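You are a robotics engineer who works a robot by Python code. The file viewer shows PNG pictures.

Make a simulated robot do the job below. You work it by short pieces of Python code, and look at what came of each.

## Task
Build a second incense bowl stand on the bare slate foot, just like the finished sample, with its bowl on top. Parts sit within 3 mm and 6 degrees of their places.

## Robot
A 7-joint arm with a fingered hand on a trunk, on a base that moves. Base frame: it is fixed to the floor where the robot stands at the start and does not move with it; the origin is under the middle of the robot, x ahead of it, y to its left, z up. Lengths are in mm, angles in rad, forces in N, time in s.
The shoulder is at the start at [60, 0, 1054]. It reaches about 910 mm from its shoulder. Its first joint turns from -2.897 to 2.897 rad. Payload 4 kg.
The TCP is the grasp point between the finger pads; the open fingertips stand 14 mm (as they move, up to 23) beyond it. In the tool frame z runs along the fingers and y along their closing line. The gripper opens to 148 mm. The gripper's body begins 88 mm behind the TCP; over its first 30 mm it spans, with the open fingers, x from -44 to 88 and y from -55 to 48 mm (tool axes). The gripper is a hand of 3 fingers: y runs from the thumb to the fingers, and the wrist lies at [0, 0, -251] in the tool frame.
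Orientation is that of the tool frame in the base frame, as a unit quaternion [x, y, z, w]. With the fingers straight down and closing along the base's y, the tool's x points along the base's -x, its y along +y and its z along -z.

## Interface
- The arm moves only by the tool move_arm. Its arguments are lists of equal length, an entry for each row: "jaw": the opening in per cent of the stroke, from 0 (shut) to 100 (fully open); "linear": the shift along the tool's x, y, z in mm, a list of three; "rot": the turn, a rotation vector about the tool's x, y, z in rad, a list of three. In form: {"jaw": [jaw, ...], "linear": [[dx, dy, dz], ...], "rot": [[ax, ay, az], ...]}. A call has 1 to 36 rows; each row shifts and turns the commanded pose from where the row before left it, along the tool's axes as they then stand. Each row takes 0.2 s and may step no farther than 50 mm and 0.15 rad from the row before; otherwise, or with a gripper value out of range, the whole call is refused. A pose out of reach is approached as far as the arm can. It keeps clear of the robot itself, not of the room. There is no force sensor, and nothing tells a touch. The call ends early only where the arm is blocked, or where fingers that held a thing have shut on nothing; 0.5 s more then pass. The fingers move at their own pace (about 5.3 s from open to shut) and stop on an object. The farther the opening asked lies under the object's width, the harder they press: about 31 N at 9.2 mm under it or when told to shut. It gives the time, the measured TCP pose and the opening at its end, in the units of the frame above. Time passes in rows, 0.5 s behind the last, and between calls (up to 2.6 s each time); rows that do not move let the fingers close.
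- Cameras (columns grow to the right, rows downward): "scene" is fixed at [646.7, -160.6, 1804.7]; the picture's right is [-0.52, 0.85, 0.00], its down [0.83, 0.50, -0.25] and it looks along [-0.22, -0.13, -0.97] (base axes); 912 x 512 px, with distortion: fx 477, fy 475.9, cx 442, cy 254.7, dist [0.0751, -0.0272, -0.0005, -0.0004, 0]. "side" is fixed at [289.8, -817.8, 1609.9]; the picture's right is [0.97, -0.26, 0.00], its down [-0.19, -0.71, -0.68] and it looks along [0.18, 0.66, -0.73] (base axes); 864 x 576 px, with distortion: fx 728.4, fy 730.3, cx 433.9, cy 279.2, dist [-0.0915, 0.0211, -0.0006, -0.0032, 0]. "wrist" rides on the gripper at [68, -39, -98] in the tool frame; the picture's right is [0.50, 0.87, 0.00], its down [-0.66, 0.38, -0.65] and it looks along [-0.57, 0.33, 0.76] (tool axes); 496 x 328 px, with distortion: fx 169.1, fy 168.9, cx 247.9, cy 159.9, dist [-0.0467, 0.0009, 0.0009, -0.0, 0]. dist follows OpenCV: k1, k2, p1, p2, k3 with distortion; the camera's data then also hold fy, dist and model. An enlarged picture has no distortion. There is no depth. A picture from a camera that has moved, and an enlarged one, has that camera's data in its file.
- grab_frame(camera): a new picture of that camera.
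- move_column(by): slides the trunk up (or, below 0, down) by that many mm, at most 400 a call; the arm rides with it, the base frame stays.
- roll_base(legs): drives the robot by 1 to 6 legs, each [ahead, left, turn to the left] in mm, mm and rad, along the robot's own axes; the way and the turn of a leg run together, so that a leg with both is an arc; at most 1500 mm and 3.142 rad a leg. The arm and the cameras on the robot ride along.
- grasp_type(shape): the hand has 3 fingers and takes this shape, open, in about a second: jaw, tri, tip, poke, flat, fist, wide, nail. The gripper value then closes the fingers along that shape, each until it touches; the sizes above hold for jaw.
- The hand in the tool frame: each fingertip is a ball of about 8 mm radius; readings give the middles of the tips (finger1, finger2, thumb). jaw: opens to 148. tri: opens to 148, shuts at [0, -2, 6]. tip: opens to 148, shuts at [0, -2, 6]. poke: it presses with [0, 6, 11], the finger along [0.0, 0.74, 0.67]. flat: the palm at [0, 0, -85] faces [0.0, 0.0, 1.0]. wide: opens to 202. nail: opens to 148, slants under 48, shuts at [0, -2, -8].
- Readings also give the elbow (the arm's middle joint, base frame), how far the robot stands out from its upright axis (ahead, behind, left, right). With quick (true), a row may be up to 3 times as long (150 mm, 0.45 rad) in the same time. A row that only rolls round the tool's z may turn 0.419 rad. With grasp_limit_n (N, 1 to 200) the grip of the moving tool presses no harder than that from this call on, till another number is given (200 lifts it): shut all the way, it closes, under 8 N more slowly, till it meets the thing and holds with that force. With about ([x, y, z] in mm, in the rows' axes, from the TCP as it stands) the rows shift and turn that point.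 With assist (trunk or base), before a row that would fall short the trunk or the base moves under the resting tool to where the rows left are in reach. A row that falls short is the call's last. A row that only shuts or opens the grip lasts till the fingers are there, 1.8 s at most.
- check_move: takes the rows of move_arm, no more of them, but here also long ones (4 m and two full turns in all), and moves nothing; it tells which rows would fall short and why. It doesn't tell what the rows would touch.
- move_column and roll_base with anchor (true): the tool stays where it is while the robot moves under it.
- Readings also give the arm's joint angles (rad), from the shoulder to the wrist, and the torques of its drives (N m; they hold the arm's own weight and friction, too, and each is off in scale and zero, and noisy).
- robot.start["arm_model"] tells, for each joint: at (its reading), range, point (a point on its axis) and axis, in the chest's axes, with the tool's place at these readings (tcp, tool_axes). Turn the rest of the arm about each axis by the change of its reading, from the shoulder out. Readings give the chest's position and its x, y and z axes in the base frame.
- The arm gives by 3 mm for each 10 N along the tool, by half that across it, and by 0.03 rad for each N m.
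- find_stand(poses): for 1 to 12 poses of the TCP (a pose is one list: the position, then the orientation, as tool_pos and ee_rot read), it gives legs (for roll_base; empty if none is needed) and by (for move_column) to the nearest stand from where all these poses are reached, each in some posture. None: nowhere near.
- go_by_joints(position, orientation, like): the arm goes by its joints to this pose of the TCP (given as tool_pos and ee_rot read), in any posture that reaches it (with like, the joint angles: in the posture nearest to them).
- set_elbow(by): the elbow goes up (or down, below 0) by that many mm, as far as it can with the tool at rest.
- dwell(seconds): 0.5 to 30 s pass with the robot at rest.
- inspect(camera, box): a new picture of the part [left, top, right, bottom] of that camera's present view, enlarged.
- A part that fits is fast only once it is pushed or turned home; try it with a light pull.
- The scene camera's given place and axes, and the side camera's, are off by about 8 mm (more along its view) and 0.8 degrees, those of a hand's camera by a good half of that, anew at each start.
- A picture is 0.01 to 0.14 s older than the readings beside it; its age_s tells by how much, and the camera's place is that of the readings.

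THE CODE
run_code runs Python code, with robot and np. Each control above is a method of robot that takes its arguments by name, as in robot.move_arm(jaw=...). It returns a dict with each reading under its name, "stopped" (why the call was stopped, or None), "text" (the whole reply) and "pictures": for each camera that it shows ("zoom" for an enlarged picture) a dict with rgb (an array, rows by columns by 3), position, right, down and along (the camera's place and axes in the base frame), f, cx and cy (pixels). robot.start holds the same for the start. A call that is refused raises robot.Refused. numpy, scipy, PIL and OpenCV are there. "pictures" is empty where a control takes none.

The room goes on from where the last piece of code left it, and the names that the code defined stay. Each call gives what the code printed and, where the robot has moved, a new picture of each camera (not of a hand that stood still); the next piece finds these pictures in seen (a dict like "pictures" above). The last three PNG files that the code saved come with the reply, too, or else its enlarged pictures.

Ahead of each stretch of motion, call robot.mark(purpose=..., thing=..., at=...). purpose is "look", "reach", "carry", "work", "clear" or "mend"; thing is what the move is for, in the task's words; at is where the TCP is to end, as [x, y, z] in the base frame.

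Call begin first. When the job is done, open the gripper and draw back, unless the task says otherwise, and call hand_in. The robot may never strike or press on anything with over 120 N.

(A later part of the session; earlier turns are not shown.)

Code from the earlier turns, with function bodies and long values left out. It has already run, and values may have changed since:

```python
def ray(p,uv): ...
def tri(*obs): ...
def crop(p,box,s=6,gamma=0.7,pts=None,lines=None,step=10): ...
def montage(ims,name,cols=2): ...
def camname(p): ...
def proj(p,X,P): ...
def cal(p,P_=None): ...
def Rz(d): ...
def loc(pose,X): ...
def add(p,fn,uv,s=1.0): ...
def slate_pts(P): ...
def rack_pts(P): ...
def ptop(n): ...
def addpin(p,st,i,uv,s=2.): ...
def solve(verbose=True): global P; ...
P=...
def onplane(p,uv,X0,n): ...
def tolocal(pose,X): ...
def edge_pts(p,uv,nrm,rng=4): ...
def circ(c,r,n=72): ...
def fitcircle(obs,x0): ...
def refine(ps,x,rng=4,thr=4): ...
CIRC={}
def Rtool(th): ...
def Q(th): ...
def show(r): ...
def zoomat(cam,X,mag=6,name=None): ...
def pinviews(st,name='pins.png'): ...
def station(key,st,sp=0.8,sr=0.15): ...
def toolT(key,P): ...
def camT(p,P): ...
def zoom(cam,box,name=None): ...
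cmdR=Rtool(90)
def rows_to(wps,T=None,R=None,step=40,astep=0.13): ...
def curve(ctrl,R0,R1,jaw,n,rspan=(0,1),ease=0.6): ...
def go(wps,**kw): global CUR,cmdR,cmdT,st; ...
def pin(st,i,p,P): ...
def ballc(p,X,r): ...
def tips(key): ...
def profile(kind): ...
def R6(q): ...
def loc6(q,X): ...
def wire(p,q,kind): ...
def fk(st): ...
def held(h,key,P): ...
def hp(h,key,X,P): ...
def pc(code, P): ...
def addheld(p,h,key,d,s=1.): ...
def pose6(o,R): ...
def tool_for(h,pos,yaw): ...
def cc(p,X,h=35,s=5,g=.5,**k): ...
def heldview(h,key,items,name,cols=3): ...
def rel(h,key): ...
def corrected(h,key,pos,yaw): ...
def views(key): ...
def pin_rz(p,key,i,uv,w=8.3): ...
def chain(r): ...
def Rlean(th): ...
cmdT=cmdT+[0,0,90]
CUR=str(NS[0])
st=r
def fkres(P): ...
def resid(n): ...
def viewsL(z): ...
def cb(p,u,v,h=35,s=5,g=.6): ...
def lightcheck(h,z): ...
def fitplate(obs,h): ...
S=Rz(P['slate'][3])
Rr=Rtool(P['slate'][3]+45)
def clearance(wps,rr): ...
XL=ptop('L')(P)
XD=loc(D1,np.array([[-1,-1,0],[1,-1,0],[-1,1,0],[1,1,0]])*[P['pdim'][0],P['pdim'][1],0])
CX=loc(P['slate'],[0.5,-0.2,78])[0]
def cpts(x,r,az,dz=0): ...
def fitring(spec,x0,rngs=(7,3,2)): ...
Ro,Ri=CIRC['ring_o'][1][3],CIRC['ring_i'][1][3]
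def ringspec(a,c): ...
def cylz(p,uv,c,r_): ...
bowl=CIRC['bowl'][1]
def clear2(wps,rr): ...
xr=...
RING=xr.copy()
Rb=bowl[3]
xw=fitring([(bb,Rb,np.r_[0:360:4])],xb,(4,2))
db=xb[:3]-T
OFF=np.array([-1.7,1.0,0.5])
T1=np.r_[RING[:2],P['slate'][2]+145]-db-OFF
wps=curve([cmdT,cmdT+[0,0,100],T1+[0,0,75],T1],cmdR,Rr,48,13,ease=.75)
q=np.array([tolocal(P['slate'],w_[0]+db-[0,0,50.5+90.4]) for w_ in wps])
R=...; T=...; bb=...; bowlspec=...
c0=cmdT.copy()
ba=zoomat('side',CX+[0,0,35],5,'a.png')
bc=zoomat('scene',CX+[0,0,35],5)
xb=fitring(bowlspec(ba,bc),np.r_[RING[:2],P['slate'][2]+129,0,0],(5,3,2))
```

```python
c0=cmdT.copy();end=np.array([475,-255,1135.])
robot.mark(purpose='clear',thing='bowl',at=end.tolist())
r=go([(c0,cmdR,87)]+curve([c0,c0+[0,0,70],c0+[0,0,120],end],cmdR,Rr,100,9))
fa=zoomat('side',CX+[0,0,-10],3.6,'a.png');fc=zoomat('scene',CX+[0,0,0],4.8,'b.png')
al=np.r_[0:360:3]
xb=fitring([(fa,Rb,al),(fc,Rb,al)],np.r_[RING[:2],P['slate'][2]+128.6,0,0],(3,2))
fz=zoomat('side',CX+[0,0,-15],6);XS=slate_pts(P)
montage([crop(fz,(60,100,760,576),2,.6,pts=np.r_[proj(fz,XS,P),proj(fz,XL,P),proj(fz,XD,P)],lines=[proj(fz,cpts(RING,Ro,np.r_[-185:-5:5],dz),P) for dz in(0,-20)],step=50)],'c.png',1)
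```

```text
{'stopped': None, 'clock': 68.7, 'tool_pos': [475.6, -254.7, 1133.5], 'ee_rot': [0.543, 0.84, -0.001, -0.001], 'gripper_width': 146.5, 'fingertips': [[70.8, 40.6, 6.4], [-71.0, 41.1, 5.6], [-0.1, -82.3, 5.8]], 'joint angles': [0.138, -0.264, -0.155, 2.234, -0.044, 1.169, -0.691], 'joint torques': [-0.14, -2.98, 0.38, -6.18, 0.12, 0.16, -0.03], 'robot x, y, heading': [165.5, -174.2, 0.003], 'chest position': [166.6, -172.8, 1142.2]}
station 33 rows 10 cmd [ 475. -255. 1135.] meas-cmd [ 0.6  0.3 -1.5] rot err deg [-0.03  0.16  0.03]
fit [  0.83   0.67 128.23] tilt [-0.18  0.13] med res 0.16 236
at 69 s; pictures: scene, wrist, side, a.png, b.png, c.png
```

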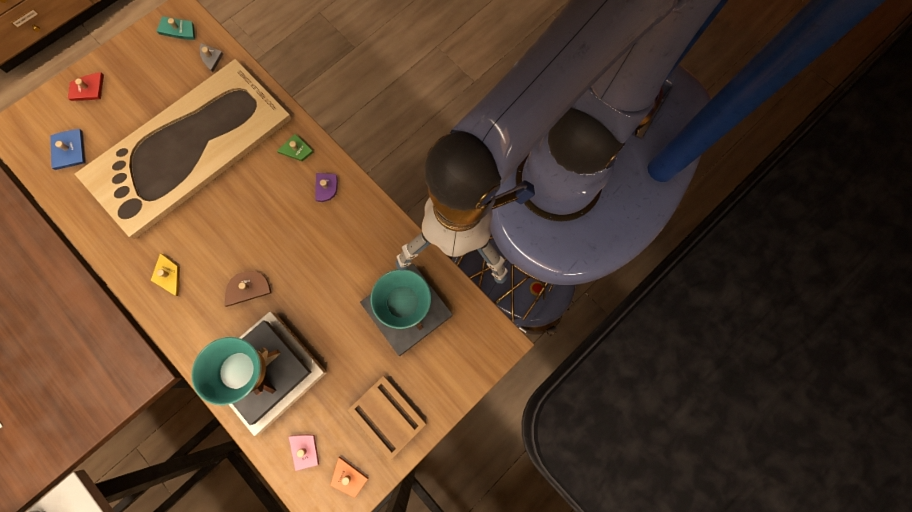

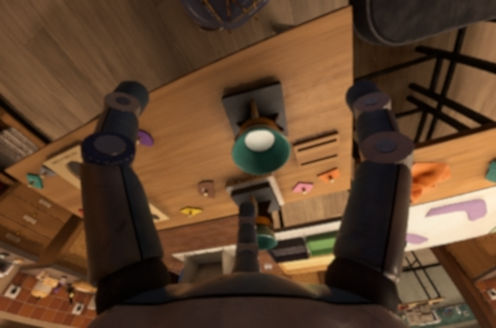

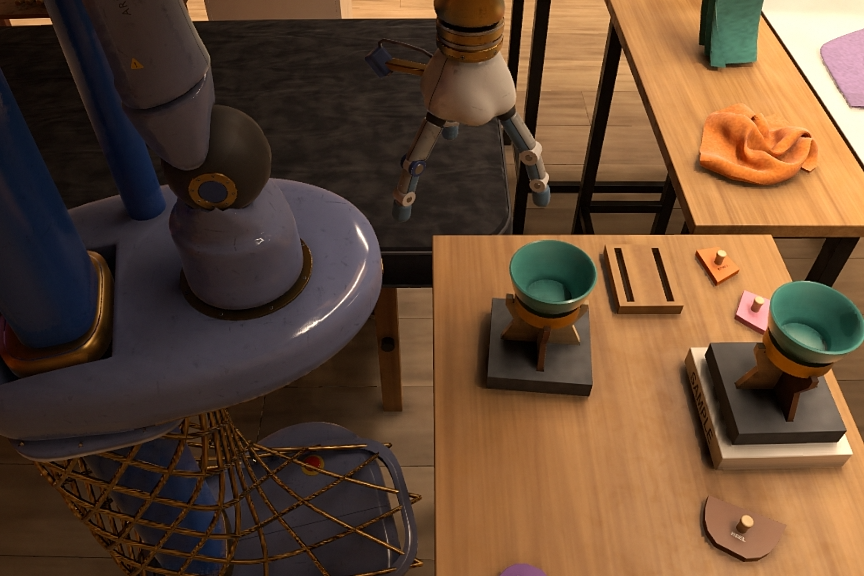

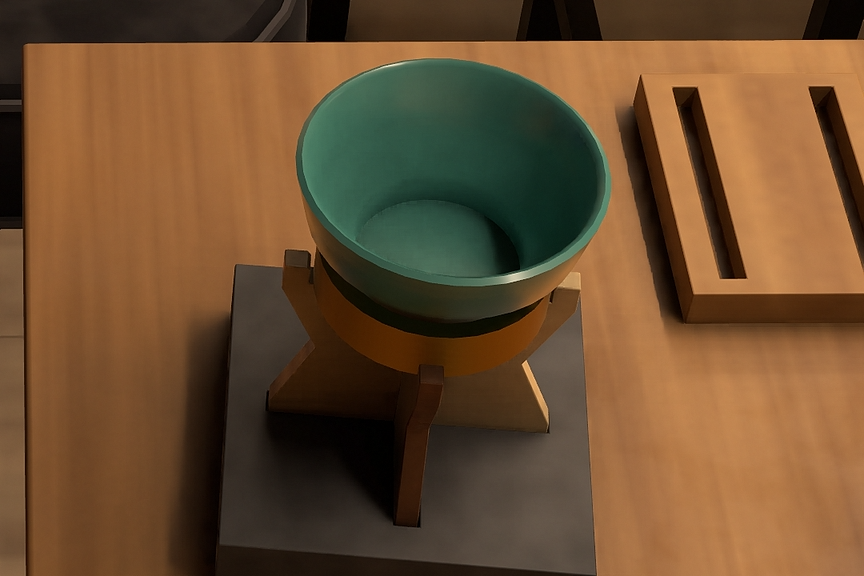

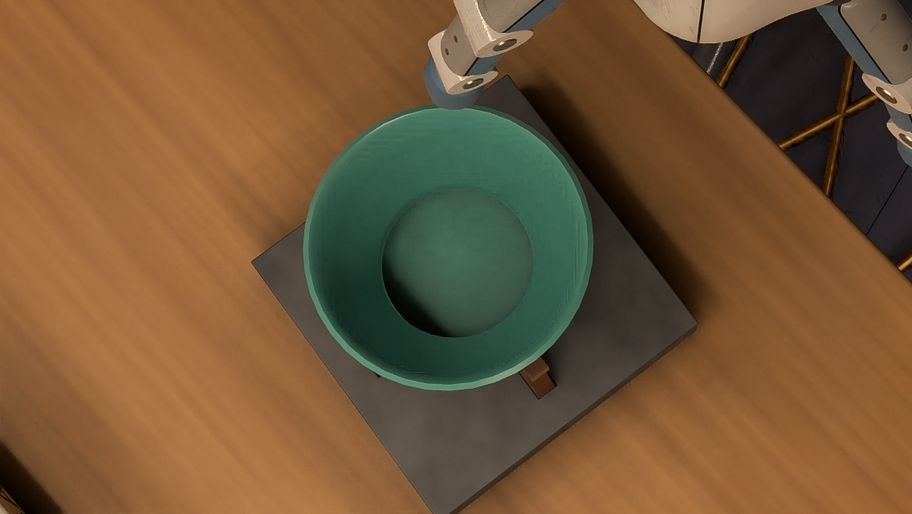

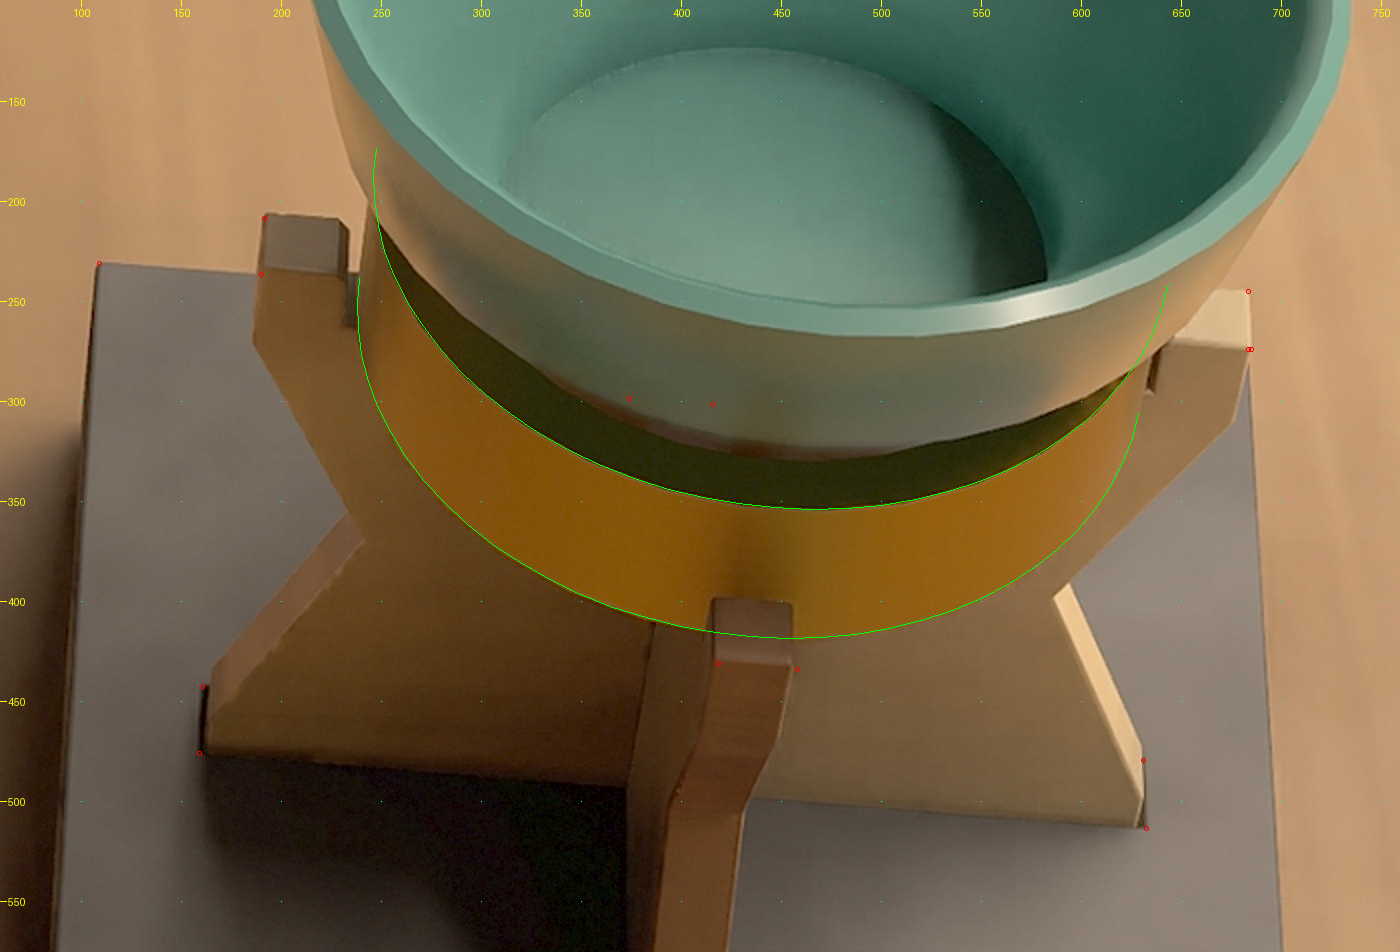

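Request:
hand_in()

```text
Handed in.
```

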